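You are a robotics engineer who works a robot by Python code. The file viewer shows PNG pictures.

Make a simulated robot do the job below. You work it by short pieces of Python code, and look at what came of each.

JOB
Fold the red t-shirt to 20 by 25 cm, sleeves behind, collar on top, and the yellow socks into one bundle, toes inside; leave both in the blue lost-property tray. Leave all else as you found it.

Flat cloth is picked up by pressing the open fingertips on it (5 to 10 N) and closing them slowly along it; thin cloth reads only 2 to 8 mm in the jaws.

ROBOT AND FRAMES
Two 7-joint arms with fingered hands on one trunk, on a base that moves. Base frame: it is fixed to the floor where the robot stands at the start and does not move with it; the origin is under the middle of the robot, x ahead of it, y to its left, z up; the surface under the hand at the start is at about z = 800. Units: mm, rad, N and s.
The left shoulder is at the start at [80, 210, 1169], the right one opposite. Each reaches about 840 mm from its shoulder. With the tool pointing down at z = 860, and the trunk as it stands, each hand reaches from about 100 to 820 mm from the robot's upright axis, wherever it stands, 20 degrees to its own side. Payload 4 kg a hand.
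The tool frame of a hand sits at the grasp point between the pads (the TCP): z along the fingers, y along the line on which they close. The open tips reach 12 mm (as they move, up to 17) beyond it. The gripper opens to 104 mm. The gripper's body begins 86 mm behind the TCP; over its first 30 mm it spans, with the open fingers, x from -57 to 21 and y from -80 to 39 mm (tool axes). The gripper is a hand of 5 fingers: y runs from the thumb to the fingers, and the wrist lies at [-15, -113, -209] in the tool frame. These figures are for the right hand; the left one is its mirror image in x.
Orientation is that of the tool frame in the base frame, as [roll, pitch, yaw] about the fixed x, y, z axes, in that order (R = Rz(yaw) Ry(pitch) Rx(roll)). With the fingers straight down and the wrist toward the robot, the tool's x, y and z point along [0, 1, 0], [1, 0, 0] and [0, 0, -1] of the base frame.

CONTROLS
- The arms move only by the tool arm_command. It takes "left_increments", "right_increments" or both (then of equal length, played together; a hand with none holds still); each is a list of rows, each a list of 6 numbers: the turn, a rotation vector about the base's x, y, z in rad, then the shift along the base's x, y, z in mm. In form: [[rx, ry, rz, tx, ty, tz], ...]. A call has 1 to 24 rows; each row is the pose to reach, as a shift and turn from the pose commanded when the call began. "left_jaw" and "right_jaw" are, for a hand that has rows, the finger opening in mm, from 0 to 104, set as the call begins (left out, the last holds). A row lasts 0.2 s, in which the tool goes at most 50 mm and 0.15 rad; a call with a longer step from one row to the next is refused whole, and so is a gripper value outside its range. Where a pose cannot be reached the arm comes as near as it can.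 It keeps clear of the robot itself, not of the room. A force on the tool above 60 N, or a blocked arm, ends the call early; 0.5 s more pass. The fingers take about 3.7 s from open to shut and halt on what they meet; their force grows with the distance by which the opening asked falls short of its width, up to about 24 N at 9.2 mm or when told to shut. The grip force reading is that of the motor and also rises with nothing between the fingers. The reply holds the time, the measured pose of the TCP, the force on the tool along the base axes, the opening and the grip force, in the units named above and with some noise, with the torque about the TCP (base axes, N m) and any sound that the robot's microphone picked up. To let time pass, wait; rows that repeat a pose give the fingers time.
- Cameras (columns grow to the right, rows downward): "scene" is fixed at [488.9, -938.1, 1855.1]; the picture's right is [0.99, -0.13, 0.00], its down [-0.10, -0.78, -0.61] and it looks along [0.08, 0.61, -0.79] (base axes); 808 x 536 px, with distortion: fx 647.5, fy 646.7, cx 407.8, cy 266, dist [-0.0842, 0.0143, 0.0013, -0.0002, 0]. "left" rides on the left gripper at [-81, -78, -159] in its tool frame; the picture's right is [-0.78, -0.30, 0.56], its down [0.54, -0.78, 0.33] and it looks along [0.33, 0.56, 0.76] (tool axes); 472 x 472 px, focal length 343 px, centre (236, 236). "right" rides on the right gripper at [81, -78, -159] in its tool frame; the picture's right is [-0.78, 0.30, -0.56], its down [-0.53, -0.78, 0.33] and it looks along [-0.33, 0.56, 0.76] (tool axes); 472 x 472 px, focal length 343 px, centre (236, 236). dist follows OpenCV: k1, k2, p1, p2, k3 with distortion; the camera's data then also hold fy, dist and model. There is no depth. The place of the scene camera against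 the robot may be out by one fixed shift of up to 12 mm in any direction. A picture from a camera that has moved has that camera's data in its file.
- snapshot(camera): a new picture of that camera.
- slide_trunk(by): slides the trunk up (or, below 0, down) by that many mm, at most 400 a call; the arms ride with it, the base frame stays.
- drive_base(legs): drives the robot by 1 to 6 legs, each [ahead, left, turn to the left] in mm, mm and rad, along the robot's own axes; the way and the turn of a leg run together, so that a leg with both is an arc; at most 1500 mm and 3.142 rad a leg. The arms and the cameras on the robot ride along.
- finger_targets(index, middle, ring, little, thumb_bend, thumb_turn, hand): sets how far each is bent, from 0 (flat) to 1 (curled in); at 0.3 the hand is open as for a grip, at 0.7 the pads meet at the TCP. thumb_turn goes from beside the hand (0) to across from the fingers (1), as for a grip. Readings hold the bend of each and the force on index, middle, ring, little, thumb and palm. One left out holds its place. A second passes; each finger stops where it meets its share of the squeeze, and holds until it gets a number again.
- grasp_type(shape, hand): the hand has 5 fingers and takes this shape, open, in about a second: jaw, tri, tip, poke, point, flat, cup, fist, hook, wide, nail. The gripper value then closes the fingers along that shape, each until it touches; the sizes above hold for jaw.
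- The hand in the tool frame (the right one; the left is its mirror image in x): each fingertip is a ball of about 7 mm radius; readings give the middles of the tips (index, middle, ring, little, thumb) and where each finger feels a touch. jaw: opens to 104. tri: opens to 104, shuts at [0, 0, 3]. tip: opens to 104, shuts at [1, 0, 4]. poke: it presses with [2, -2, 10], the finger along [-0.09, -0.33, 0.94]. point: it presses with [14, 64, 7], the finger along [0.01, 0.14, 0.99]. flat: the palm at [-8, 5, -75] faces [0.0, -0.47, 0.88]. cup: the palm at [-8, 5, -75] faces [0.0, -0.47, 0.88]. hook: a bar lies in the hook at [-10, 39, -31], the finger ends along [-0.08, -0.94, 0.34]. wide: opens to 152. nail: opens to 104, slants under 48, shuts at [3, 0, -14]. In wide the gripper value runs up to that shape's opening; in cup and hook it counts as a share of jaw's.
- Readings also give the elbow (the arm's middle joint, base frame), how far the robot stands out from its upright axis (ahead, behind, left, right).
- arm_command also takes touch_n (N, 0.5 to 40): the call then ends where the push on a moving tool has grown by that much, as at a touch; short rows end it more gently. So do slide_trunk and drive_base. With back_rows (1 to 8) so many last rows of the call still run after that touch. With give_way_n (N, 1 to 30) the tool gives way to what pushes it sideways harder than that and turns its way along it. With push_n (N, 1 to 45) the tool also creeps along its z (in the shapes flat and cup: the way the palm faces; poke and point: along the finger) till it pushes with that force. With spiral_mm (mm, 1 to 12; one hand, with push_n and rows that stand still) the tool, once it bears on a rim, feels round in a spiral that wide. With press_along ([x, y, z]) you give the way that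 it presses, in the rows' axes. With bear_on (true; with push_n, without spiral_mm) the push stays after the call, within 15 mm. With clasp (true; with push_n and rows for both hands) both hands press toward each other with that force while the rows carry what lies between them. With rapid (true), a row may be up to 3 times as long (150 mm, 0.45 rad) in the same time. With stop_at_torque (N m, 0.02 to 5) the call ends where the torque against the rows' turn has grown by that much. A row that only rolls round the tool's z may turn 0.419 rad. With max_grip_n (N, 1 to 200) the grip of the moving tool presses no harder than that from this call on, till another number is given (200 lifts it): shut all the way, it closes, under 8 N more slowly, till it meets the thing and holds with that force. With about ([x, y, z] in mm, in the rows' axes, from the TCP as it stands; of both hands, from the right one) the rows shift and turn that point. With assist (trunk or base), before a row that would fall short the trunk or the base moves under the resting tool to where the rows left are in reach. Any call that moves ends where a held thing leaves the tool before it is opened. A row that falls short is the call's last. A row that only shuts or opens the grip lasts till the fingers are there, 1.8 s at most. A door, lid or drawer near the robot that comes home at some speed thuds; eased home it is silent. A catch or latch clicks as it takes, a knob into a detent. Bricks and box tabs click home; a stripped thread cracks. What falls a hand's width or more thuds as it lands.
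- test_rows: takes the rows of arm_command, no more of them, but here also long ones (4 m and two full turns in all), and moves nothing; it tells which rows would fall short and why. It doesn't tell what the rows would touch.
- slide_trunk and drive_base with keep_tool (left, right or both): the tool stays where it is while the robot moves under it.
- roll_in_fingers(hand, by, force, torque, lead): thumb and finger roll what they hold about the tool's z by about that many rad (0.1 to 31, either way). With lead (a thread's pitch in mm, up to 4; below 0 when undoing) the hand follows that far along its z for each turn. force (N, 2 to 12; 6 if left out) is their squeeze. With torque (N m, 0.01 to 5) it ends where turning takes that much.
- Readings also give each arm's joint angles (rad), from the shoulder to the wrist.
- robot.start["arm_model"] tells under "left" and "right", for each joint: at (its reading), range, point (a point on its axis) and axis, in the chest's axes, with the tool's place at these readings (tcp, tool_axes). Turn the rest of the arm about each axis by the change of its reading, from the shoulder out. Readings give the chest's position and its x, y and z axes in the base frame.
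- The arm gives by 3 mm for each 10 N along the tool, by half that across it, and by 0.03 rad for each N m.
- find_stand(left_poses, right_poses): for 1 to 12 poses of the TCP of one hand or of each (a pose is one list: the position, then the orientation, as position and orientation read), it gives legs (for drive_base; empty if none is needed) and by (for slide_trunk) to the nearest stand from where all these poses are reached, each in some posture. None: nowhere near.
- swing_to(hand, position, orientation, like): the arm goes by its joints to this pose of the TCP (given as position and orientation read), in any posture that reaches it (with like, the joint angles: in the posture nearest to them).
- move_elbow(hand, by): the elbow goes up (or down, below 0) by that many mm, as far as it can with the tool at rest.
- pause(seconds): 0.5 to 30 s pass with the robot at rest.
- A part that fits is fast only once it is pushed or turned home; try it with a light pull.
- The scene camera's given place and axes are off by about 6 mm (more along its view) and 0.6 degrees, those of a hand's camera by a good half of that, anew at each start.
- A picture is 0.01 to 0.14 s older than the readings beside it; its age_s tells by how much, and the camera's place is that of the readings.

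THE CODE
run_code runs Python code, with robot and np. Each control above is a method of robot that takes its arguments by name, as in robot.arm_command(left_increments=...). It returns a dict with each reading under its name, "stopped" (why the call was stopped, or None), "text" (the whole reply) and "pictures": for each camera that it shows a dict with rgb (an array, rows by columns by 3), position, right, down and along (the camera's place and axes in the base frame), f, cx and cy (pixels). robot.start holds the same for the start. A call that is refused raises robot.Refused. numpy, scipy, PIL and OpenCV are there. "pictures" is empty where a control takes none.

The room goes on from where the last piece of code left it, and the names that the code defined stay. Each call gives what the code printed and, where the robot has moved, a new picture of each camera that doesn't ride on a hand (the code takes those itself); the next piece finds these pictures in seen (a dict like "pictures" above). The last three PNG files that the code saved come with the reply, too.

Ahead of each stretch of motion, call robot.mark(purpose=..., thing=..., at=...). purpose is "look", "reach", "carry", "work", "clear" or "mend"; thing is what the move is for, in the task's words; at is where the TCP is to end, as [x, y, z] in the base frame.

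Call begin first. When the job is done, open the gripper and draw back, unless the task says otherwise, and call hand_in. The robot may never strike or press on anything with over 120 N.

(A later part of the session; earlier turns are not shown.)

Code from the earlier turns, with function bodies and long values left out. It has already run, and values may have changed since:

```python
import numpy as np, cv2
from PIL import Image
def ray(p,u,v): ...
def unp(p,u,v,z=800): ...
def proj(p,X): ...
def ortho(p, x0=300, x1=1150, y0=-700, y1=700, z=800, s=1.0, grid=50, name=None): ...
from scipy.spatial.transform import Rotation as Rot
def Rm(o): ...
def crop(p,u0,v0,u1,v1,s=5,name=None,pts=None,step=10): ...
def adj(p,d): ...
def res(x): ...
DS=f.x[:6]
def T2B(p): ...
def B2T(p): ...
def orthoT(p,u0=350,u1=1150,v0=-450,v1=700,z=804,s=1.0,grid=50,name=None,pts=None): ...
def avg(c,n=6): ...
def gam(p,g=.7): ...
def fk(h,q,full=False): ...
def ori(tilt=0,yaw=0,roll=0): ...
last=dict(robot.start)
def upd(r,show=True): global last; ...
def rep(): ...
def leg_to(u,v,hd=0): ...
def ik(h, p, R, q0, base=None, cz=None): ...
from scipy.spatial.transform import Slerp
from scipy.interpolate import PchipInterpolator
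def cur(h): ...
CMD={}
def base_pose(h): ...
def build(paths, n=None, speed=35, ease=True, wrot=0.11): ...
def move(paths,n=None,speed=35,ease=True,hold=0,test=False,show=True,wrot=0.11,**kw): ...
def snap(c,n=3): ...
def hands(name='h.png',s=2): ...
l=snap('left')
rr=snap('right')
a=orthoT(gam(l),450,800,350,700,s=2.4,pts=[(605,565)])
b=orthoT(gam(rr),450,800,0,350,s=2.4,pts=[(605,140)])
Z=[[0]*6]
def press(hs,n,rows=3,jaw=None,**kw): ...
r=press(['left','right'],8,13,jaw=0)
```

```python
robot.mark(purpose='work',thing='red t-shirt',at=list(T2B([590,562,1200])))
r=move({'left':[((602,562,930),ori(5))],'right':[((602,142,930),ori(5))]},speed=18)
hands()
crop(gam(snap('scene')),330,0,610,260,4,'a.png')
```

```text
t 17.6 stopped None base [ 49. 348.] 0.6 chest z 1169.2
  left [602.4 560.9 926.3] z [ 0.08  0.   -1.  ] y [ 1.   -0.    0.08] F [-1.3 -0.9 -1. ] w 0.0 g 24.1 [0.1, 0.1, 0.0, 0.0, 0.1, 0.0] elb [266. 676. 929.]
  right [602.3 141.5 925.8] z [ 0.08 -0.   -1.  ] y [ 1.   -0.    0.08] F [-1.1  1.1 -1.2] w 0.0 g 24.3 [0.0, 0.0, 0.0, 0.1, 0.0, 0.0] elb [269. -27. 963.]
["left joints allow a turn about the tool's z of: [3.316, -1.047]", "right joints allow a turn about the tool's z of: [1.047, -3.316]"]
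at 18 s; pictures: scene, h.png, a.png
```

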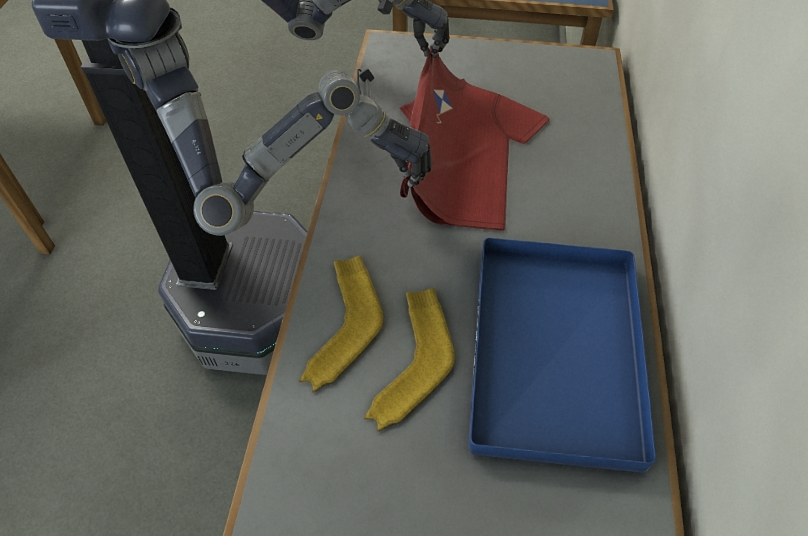

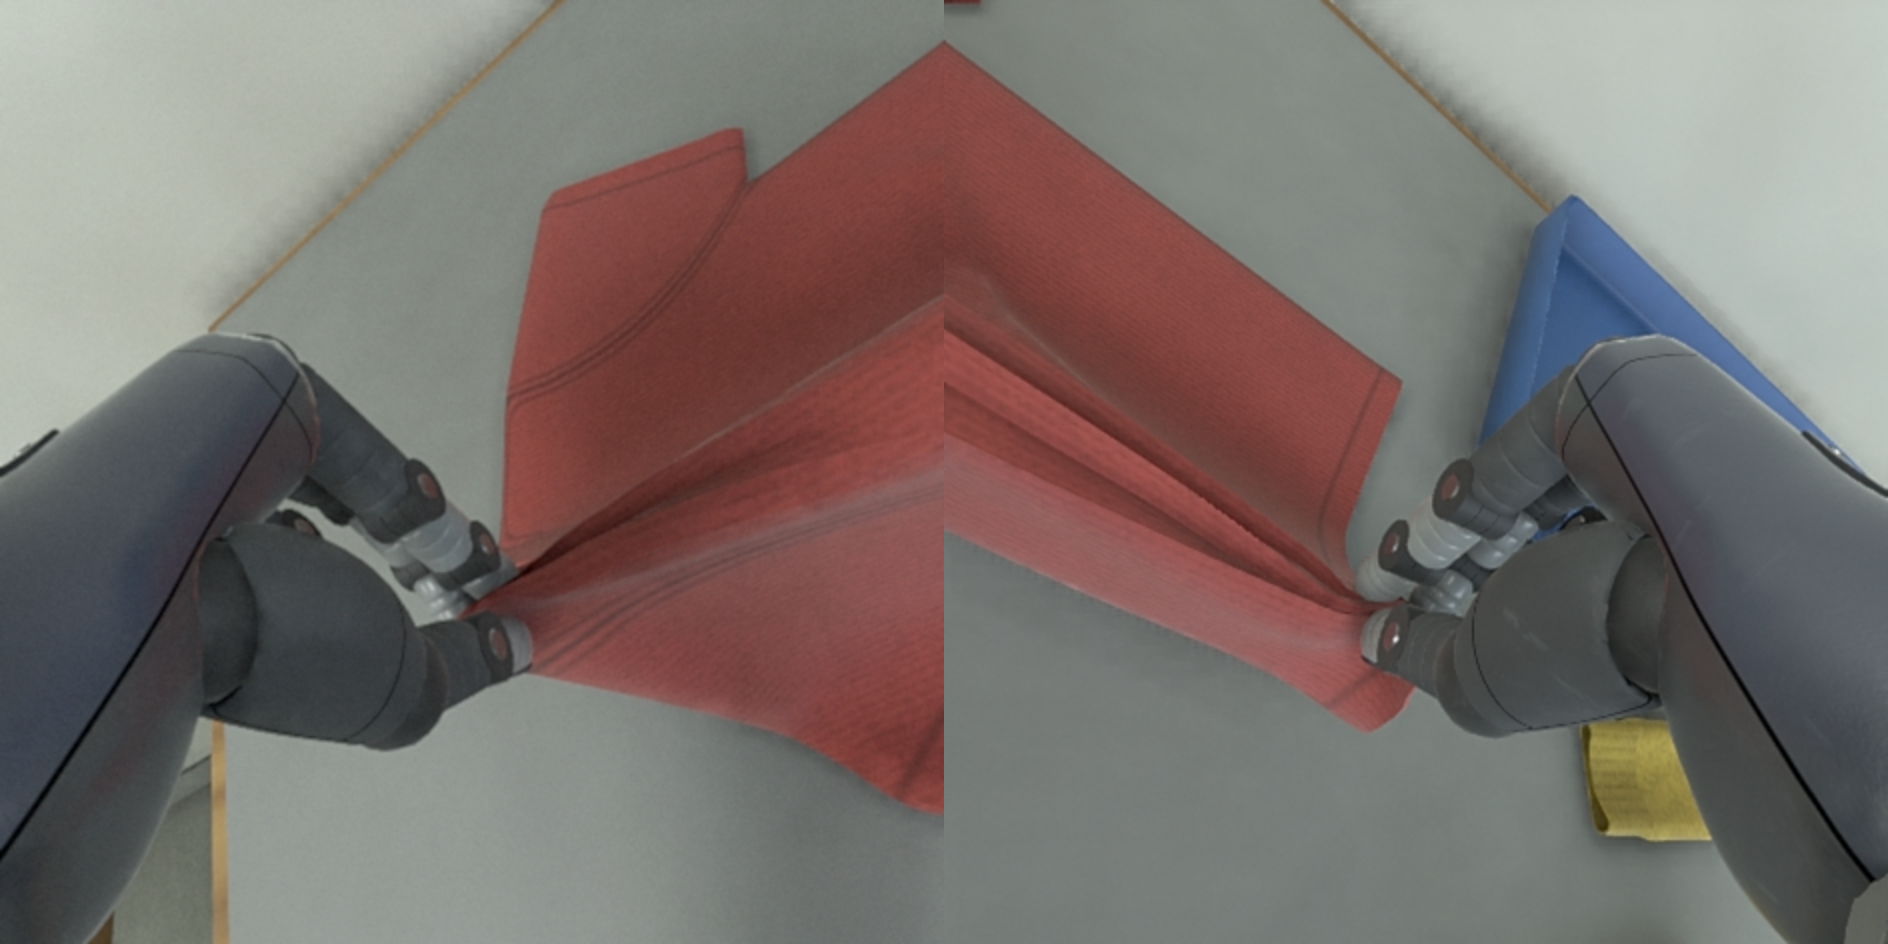

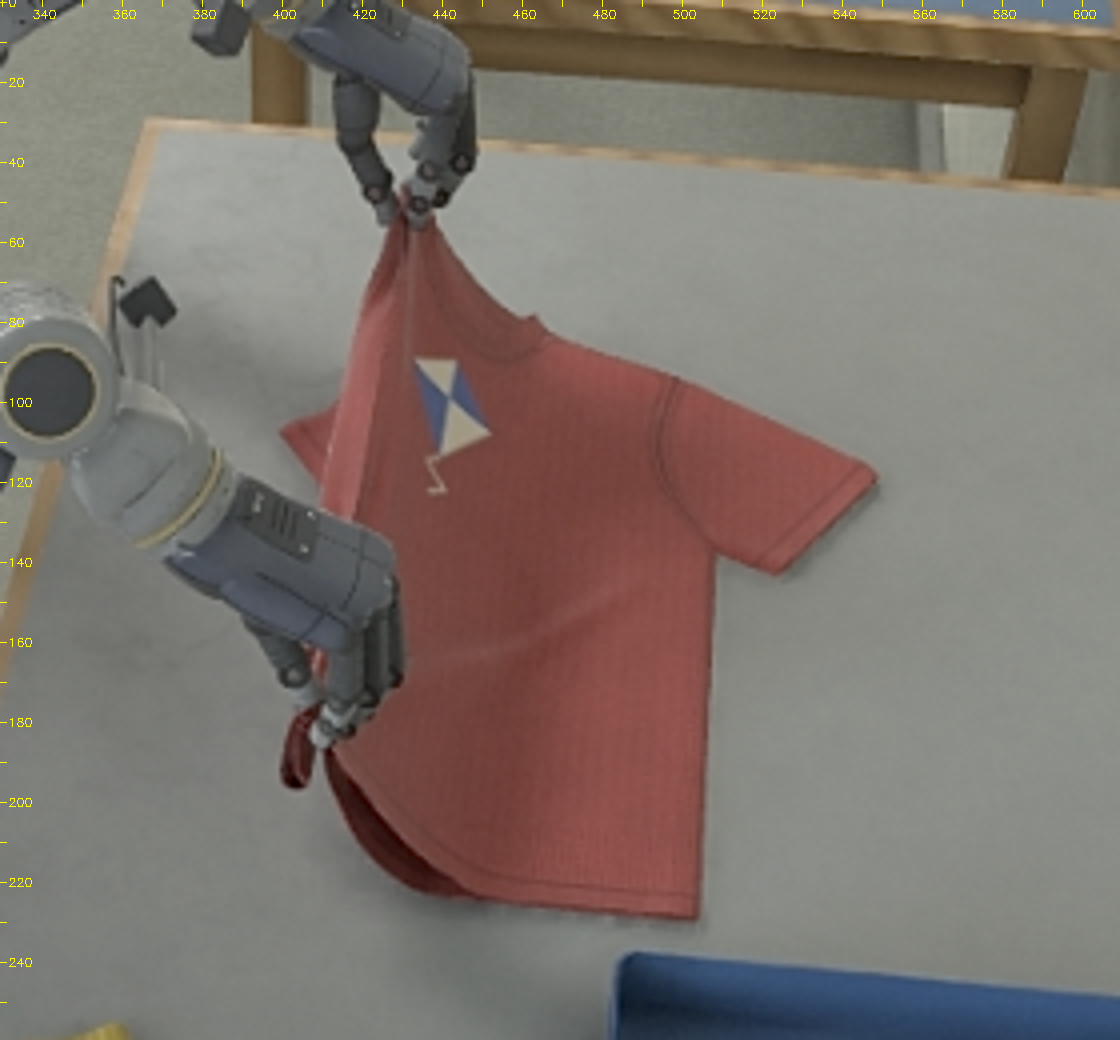

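```python
pa={'left':[((575,563,1192),ori(18))],'right':[((575,140,1192),ori(18))]}
move(pa,speed=25,test=True)
r=move(pa,speed=25,hold=2)
hands()
crop(gam(snap('scene')),300,0,580,260,4,'a.png')
```

```text
13 rows: every row is in reach
left fingertips at the last pose, as now bent (base frame): [[702.0, 392.0, 1184.0], [705.0, 407.0, 1185.0], [707.0, 426.0, 1187.0], [708.0, 441.0, 1200.0], [688.0, 401.0, 1180.0]]
right fingertips at the last pose, as now bent (base frame): [[597.0, -4.0, 1189.0], [594.0, -21.0, 1188.0], [585.0, -36.0, 1191.0], [579.0, -50.0, 1204.0], [582.0, -8.0, 1185.0]]
t 20.9 stopped None base [ 49. 348.] 0.6 chest z 1169.6
  left [ 575.5  562.  1187.8] z [ 0.3   0.   -0.95] y [0.95 0.   0.3 ] F [ 0.5 -0.7  1.8] w 0.0 g 24.2 [0.0, 0.0, 0.0, 0.1, 0.0, 0.0] elb [ 363.  734. 1101.]
  right [ 575.2  139.7 1191.6] z [ 0.31 -0.   -0.95] y [ 0.95 -0.    0.31] F [ 1.8  2.6 -1. ] w 0.0 g 24.5 [0.0, 0.0, 0.1, 0.0, 0.1, 0.0] elb [ 340.  -71. 1136.]
["left joints allow a turn about the tool's z of: [2.094, -0.698]", "right joints allow a turn about the tool's z of: [0.698, -2.094]"]
at 22 s; pictures: scene, h.png, a.png
```

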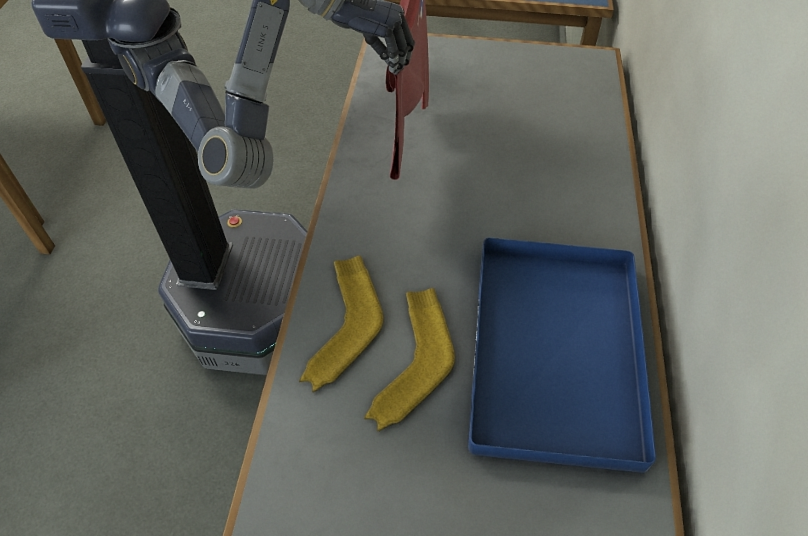

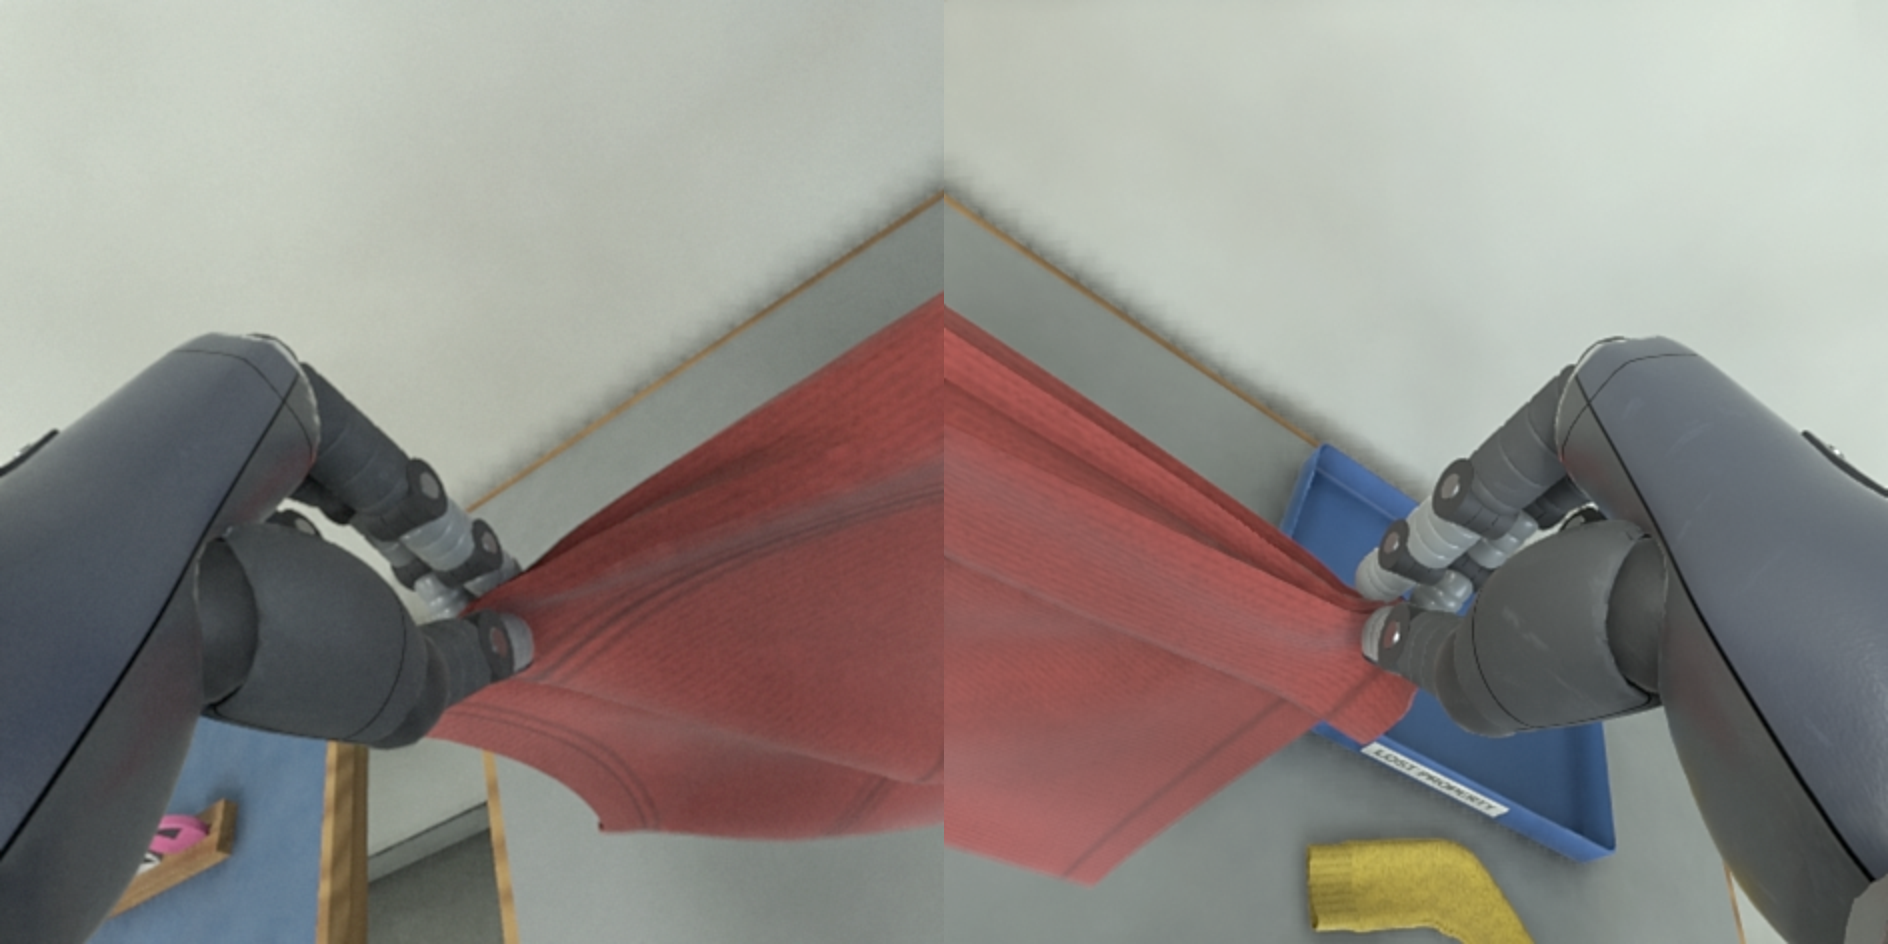

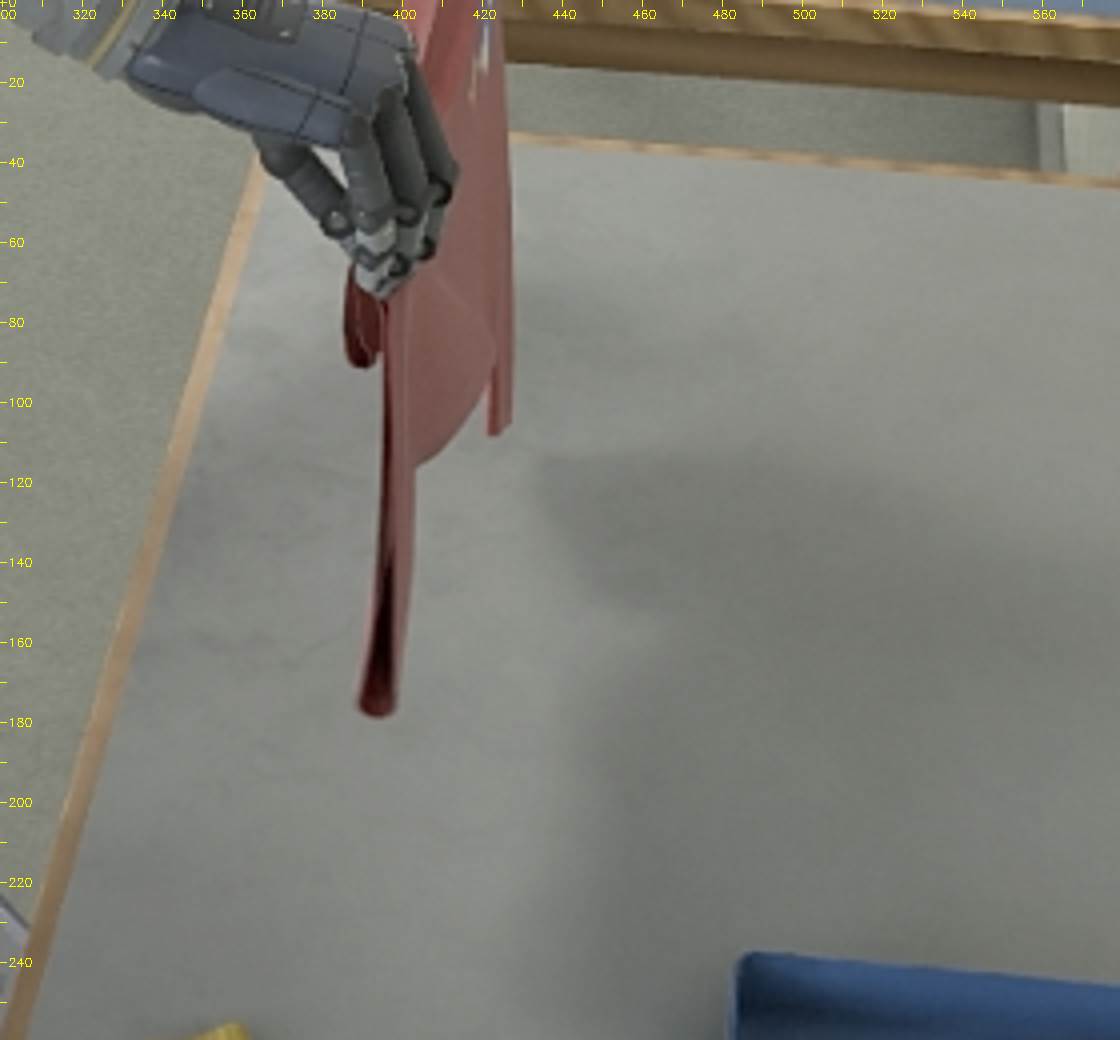

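```python
def unpv(p,u,v,V):
    d=B2T(ray(p,u,v));o=B2T(p['position']);t=(V-o[1])/d[1];return o+t*d
def unpT(p,u,v,z): return B2T(unp(p,u,v,z))
def tri(obs):
    A=np.zeros((3,3));b=np.zeros(3)
    for p,u,v in obs:
        d=ray(p,u,v);d/=np.linalg.norm(d);M=np.eye(3)-np.outer(d,d);A+=M;b+=M@p['position']
    X=np.linalg.solve(A,b);return B2T(X),[np.round(proj(p,X)-(u,v),1) for p,u,v in obs]
s=snap('scene');rr=snap('right');l=snap('left')
print(unpv(s,394,178,120),unpv(s,389.5,91,120),unpv(s,423,108,495))
print(tri([(s,394,177.5),(rr,(1094-944)/2,885/2)]),tri([(s,389.5,90.5),(rr,(1372-944)/2,741/2)]))
print(proj(s,T2B(cur('right')[0])))
```

```text
[567.832 120.    927.792] [ 564.609  120.    1141.298] [587.214 495.    803.535]
(array([563.756, 124.73 , 922.671]), [array([-1.6,  0.5]), array([ 0.7, -4.1])]) (array([ 562.6  ,  116.212, 1143.601]), [array([-1.5,  0.7]), array([ 0.1, -4.9])])
[396.492  60.358]
at 22 s; pictures: none, as the robot has not moved
```

```python
robot.mark(purpose='work',thing='red t-shirt',at=list(T2B([845,563,995])))
pa={'left':[((625,565,1186),ori(18)),((845,564,1003),ori(18))],'right':[((625,140,1182),ori(18)),((845,140,999),ori(18))]}
move(pa,speed=24,test=True)
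r=move(pa,speed=24)
hands()
crop(gam(snap('scene')),380,0,660,260,4,'a.png')
```

```text
17 rows: every row is in reach
left fingertips at the last pose, as now bent (base frame): [[964.0, 325.0, 1000.0], [967.0, 341.0, 1000.0], [968.0, 360.0, 1002.0], [969.0, 375.0, 1015.0], [950.0, 335.0, 995.0]]
right fingertips at the last pose, as now bent (base frame): [[859.0, -72.0, 996.0], [855.0, -90.0, 995.0], [846.0, -104.0, 998.0], [841.0, -118.0, 1011.0], [844.0, -76.0, 993.0]]
t 26.1 stopped None base [ 49. 348.] 0.6 chest z 1167.7
  left [ 845.3  563.6 1003.1] z [ 0.31 -0.   -0.95] y [ 0.95 -0.    0.31] F [-1.1  0.2  0.7] w 0.0 g 24.0 [0.1, 0.0, 0.1, 0.0, 0.1, 0.1] elb [ 395.  655. 1070.]
  right [845.9 139.7 998. ] z [ 0.31 -0.   -0.95] y [ 0.95 -0.    0.31] F [-0.5  2.2  1. ] w 0.0 g 24.3 [0.1, 0.0, 0.1, 0.0, 0.0, 0.1] elb [ 396.   31. 1083.]
["left joints allow a turn about the tool's z of: [0.698, -1.047]", "right joints allow a turn about the tool's z of: [1.047, -0.873]"]
at 27 s; pictures: scene, h.png, a.png
```

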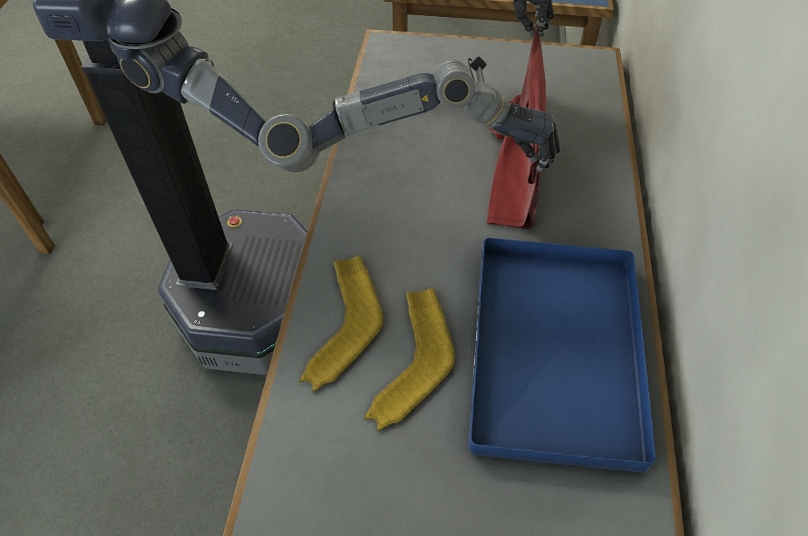

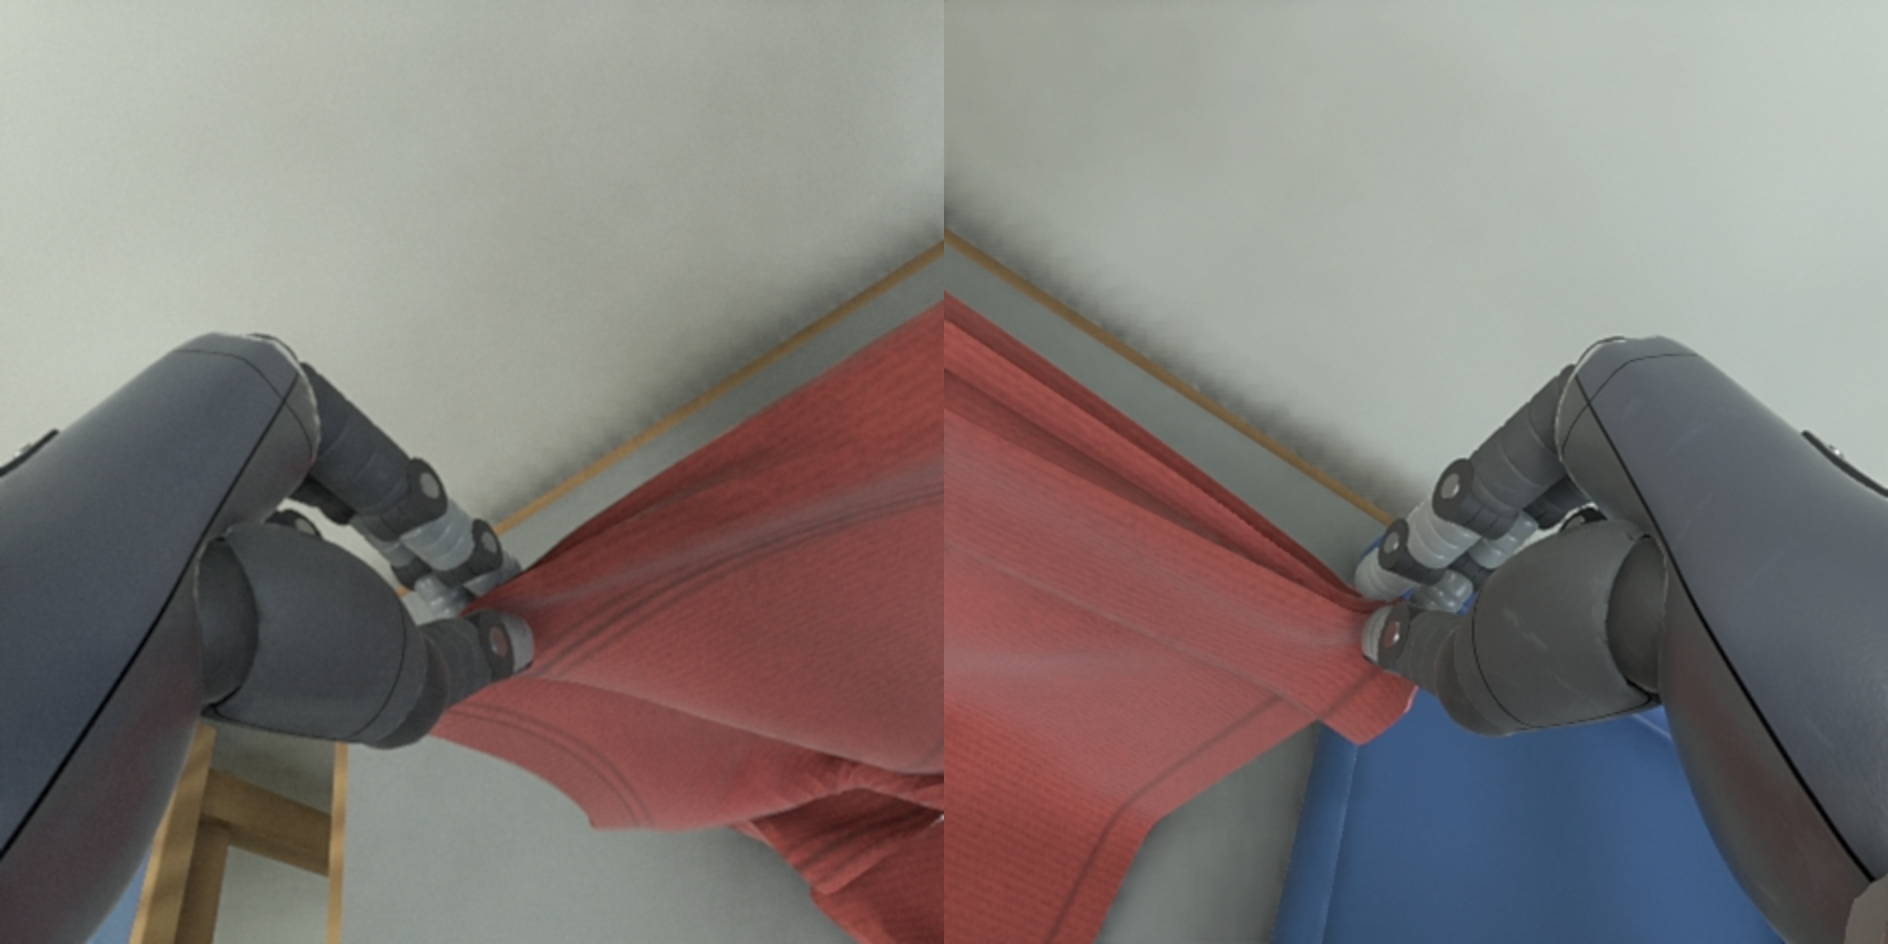

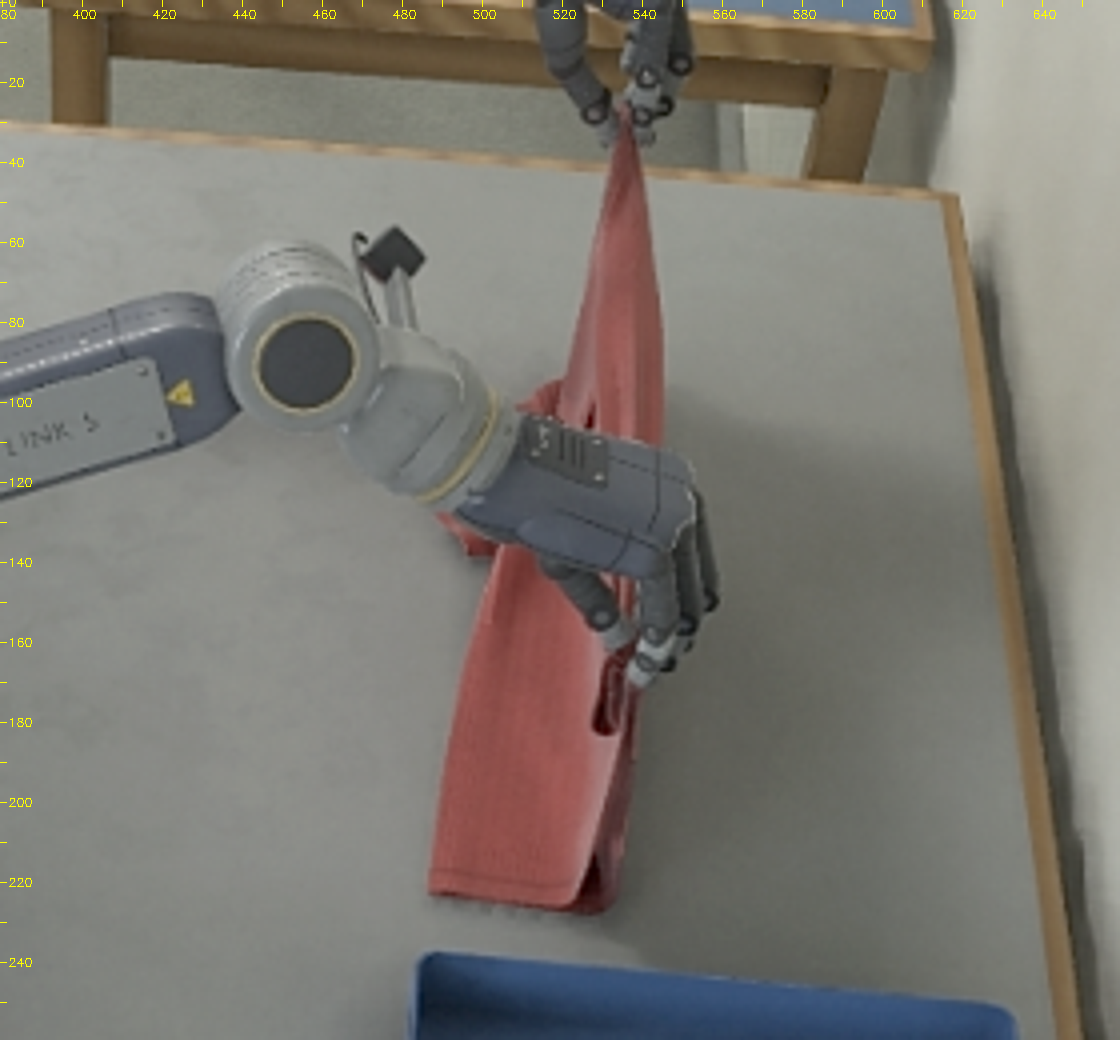

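```python
s=snap('scene',6);rr=snap('right',4);l=snap('left',6)
for u,v in((487,223),(532,227),(504,137),(497,138),(488,128),(509,102),(518,95)): print((u,v),unpT(s,u,v,805).round())
a=orthoT(gam(s),600,1000,80,680,s=1.6,z=806);b=orthoT(gam(l),600,1000,80,680,s=1.6,z=806);c=orthoT(gam(rr),600,1000,80,680,s=1.6,z=806)
Image.fromarray(np.hstack([a,b,c])).save('a.png')
crop(gam(l),270,330,472,472,6,'b.png')
```

```text
(487, 223) [764. 131. 805.]
(532, 227) [859. 131. 805.]
(504, 137) [792. 409. 805.]
(497, 138) [775. 403. 805.]
(488, 128) [752. 437. 805.]
(509, 102) [800. 543. 805.]
(518, 95) [823. 574. 805.]
at 27 s; pictures: a.png, b.png
```

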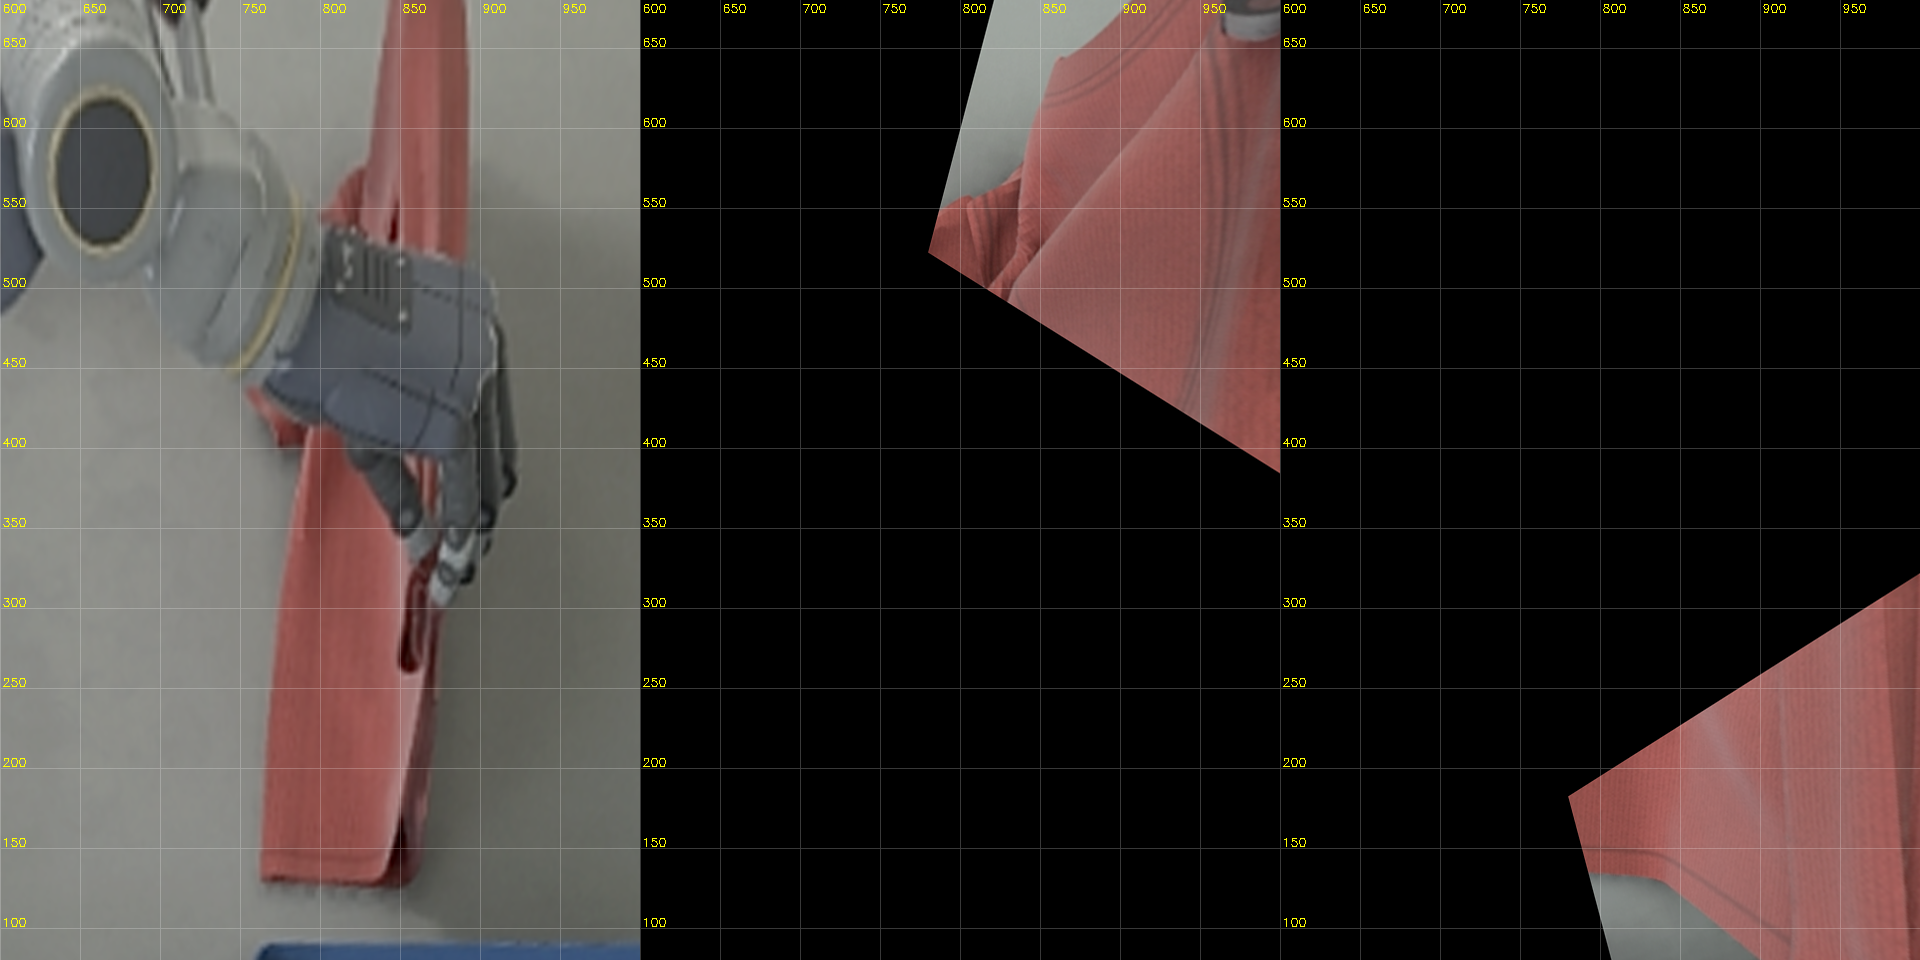

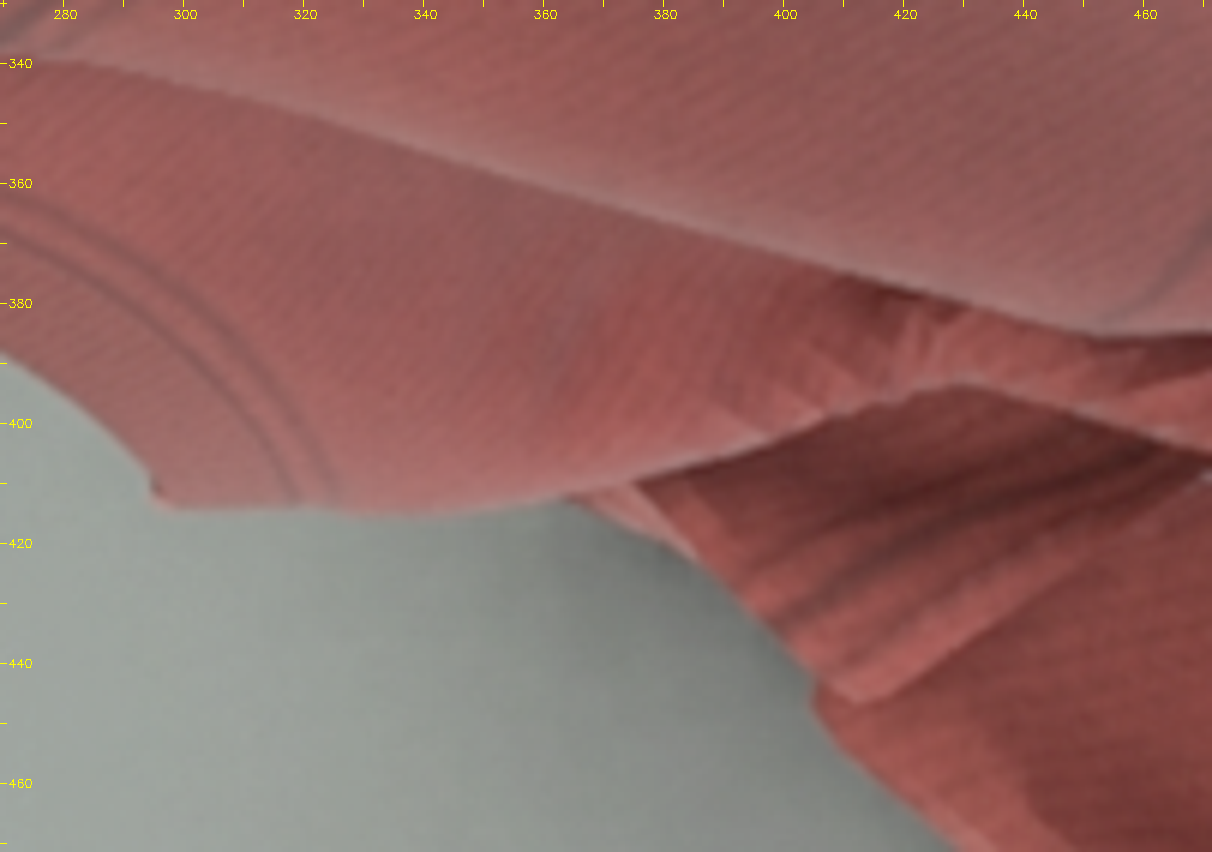

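```python
robot.mark(purpose='mend',thing='red t-shirt',at=list(T2B([860,564,1070])))
pa={'left':[((858,564,1074),ori(22))],'right':[((858,140,1062),ori(22))]}
move(pa,speed=18,test=True)
r=move(pa,speed=18)
s=snap('scene',4);l=snap('left',4)
a=crop(gam(s),440,0,620,240,4);b=crop(gam(l),232,232,472,472,4)
Image.fromarray(np.hstack([a,b])).save('a.png')
```

```text
7 rows: every row is in reach
left fingertips at the last pose, as now bent (base frame): [[977.0, 321.0, 1071.0], [980.0, 337.0, 1072.0], [981.0, 357.0, 1073.0], [981.0, 372.0, 1086.0], [963.0, 331.0, 1066.0]]
right fingertips at the last pose, as now bent (base frame): [[871.0, -75.0, 1059.0], [868.0, -93.0, 1058.0], [859.0, -107.0, 1061.0], [852.0, -121.0, 1073.0], [857.0, -80.0, 1055.0]]
t 28.5 stopped None base [ 49. 348.] 0.6 chest z 1169.1
  left [ 858.9  564.1 1073.7] z [ 0.37 -0.   -0.93] y [ 0.93 -0.    0.37] F [-3.3 -1.4 -0.7] w 0.0 g 24.0 [0.1, 0.0, 0.0, 0.0, 0.1, 0.0] elb [ 405.  653. 1108.]
  right [ 859.1  140.4 1061.4] z [ 0.37  0.   -0.93] y [0.93 0.   0.37] F [ 0.6  1.7 -1.6] w 0.0 g 23.8 [0.0, 0.0, 0.0, 0.0, 0.0, 0.1] elb [ 404.   33. 1113.]
["left joints allow a turn about the tool's z of: [0.698, -1.047]", "right joints allow a turn about the tool's z of: [1.047, -0.698]"]
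at 29 s; pictures: scene, a.png
```

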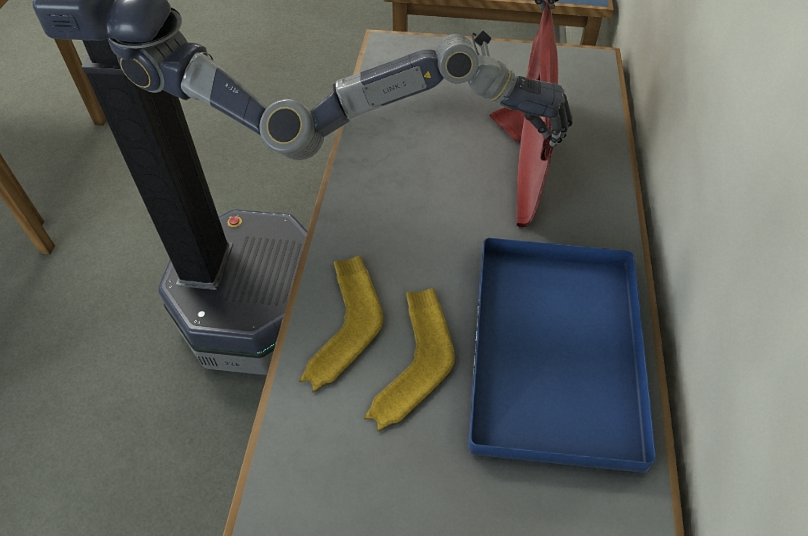

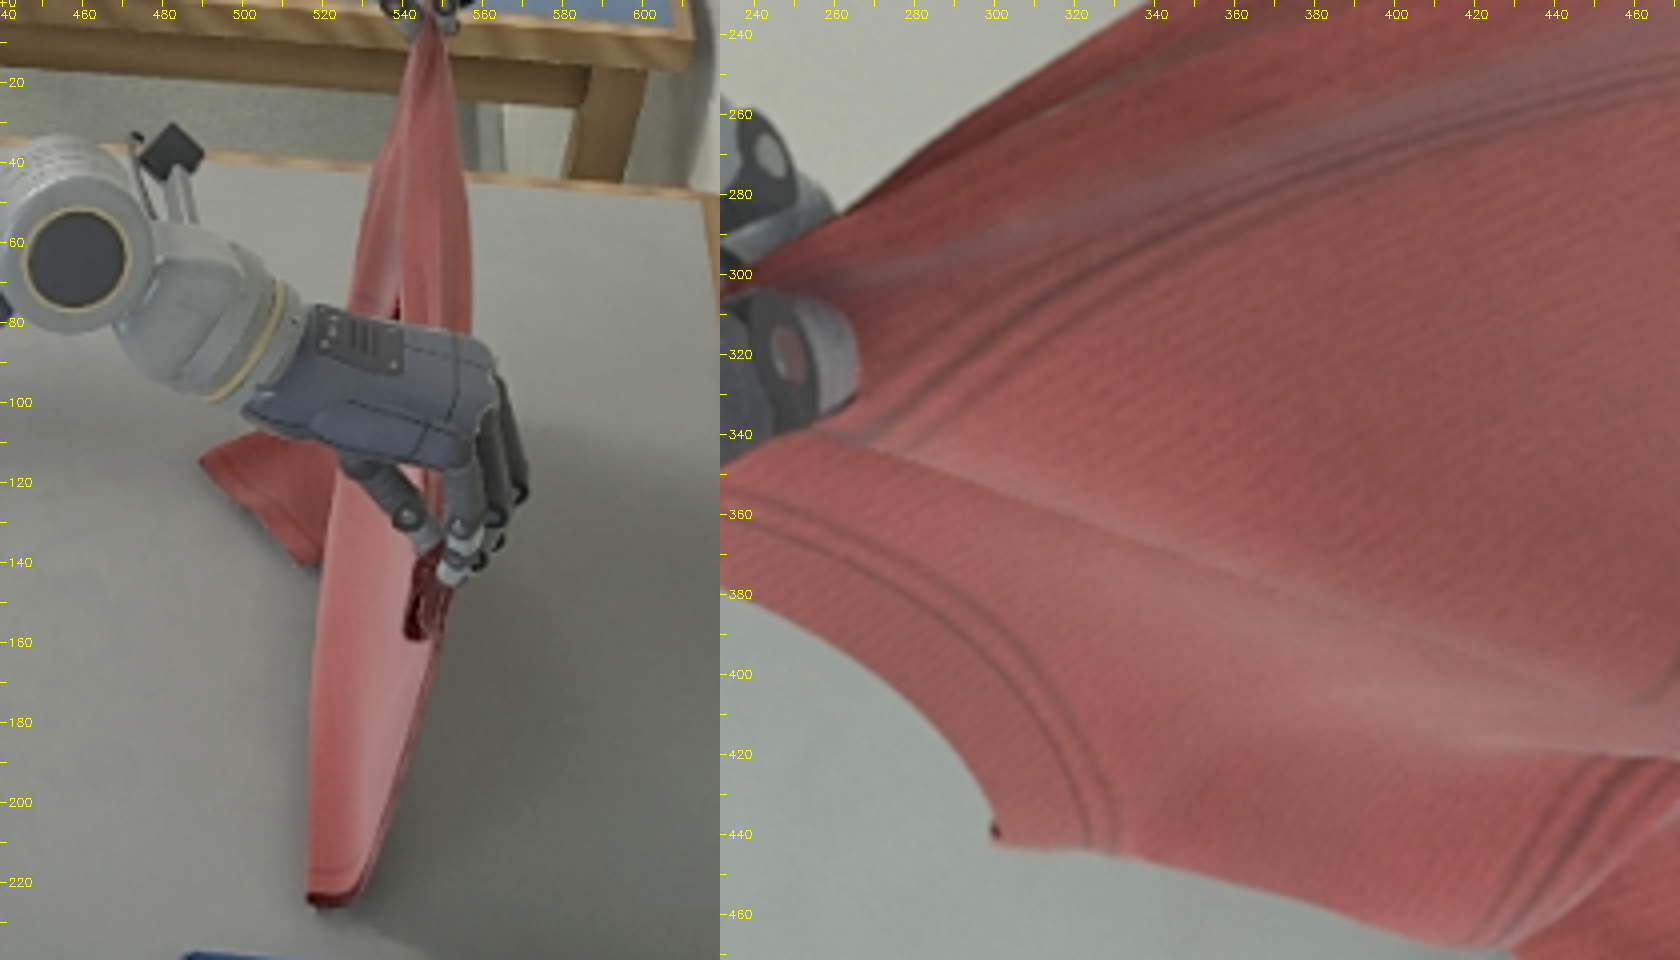

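```python
robot.mark(purpose='work',thing='red t-shirt',at=list(T2B([990,564,1000])))
r=upd(robot.drive_base(legs=[leg_to(230,348,0.0)],keep_tool='both'))
CMD.clear()
pa={'left':[((905,564,1062),ori(18)),((992,564,1003),ori(18))],'right':[((905,140,1056),ori(18)),((985,140,1000),ori(18))]}
move(pa,speed=18,test=True)
if not r['stopped']:
    r=move(pa,speed=18)
s=snap('scene',4);l=snap('left',4)
a=crop(gam(s),480,0,660,240,4);b=crop(gam(l),232,232,472,472,4)
Image.fromarray(np.hstack([a,b])).save('a.png')
```

```text
t 33.5 stopped None base [234. 351.] 0.2 chest z 1169.3
  left [ 862.6  564.  1073.6] z [ 0.37 -0.   -0.93] y [0.93 0.   0.37] F [-0.6 -0.7  1.1] w 0.0 g 24.2 [0.0, 0.0, 0.1, 0.0, 0.0, 0.0] elb [ 514.  723. 1016.]
  right [ 862.9  139.2 1061.8] z [ 0.37 -0.   -0.93] y [ 0.93 -0.01  0.37] F [1.5 2.7 0.6] w 0.0 g 23.8 [0.0, 0.0, 0.0, 0.1, 0.0, 0.0] elb [ 505.  -50. 1040.]
11 rows: every row is in reach
left fingertips at the last pose, as now bent (base frame): [[1106.0, 287.0, 1000.0], [1109.0, 303.0, 1000.0], [1110.0, 323.0, 1002.0], [1110.0, 338.0, 1015.0], [1091.0, 297.0, 996.0]]
right fingertips at the last pose, as now bent (base frame): [[994.0, -107.0, 997.0], [990.0, -124.0, 996.0], [981.0, -139.0, 999.0], [976.0, -153.0, 1012.0], [979.0, -111.0, 994.0]]
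t 36.2 stopped None base [234. 351.] 0.2 chest z 1169.1
  left [ 991.5  563.8 1002.7] z [ 0.31 -0.   -0.95] y [ 0.95 -0.01  0.31] F [-1.6  0.   2.7] w 0.0 g 24.0 [0.0, 0.1, 0.1, 0.0, 0.0, 0.1] elb [ 560.  679. 1044.]
  right [985.  140.3 999.5] z [ 0.31 -0.   -0.95] y [ 0.95 -0.    0.31] F [0.1 2.2 1.2] w 0.0 g 24.2 [0.0, 0.0, 0.1, 0.0, 0.0, 0.0] elb [ 556.    1. 1060.]
["left joints allow a turn about the tool's z of: [1.222, -1.396]", "right joints allow a turn about the tool's z of: [1.396, -1.222]"]
at 37 s; pictures: scene, a.png
```

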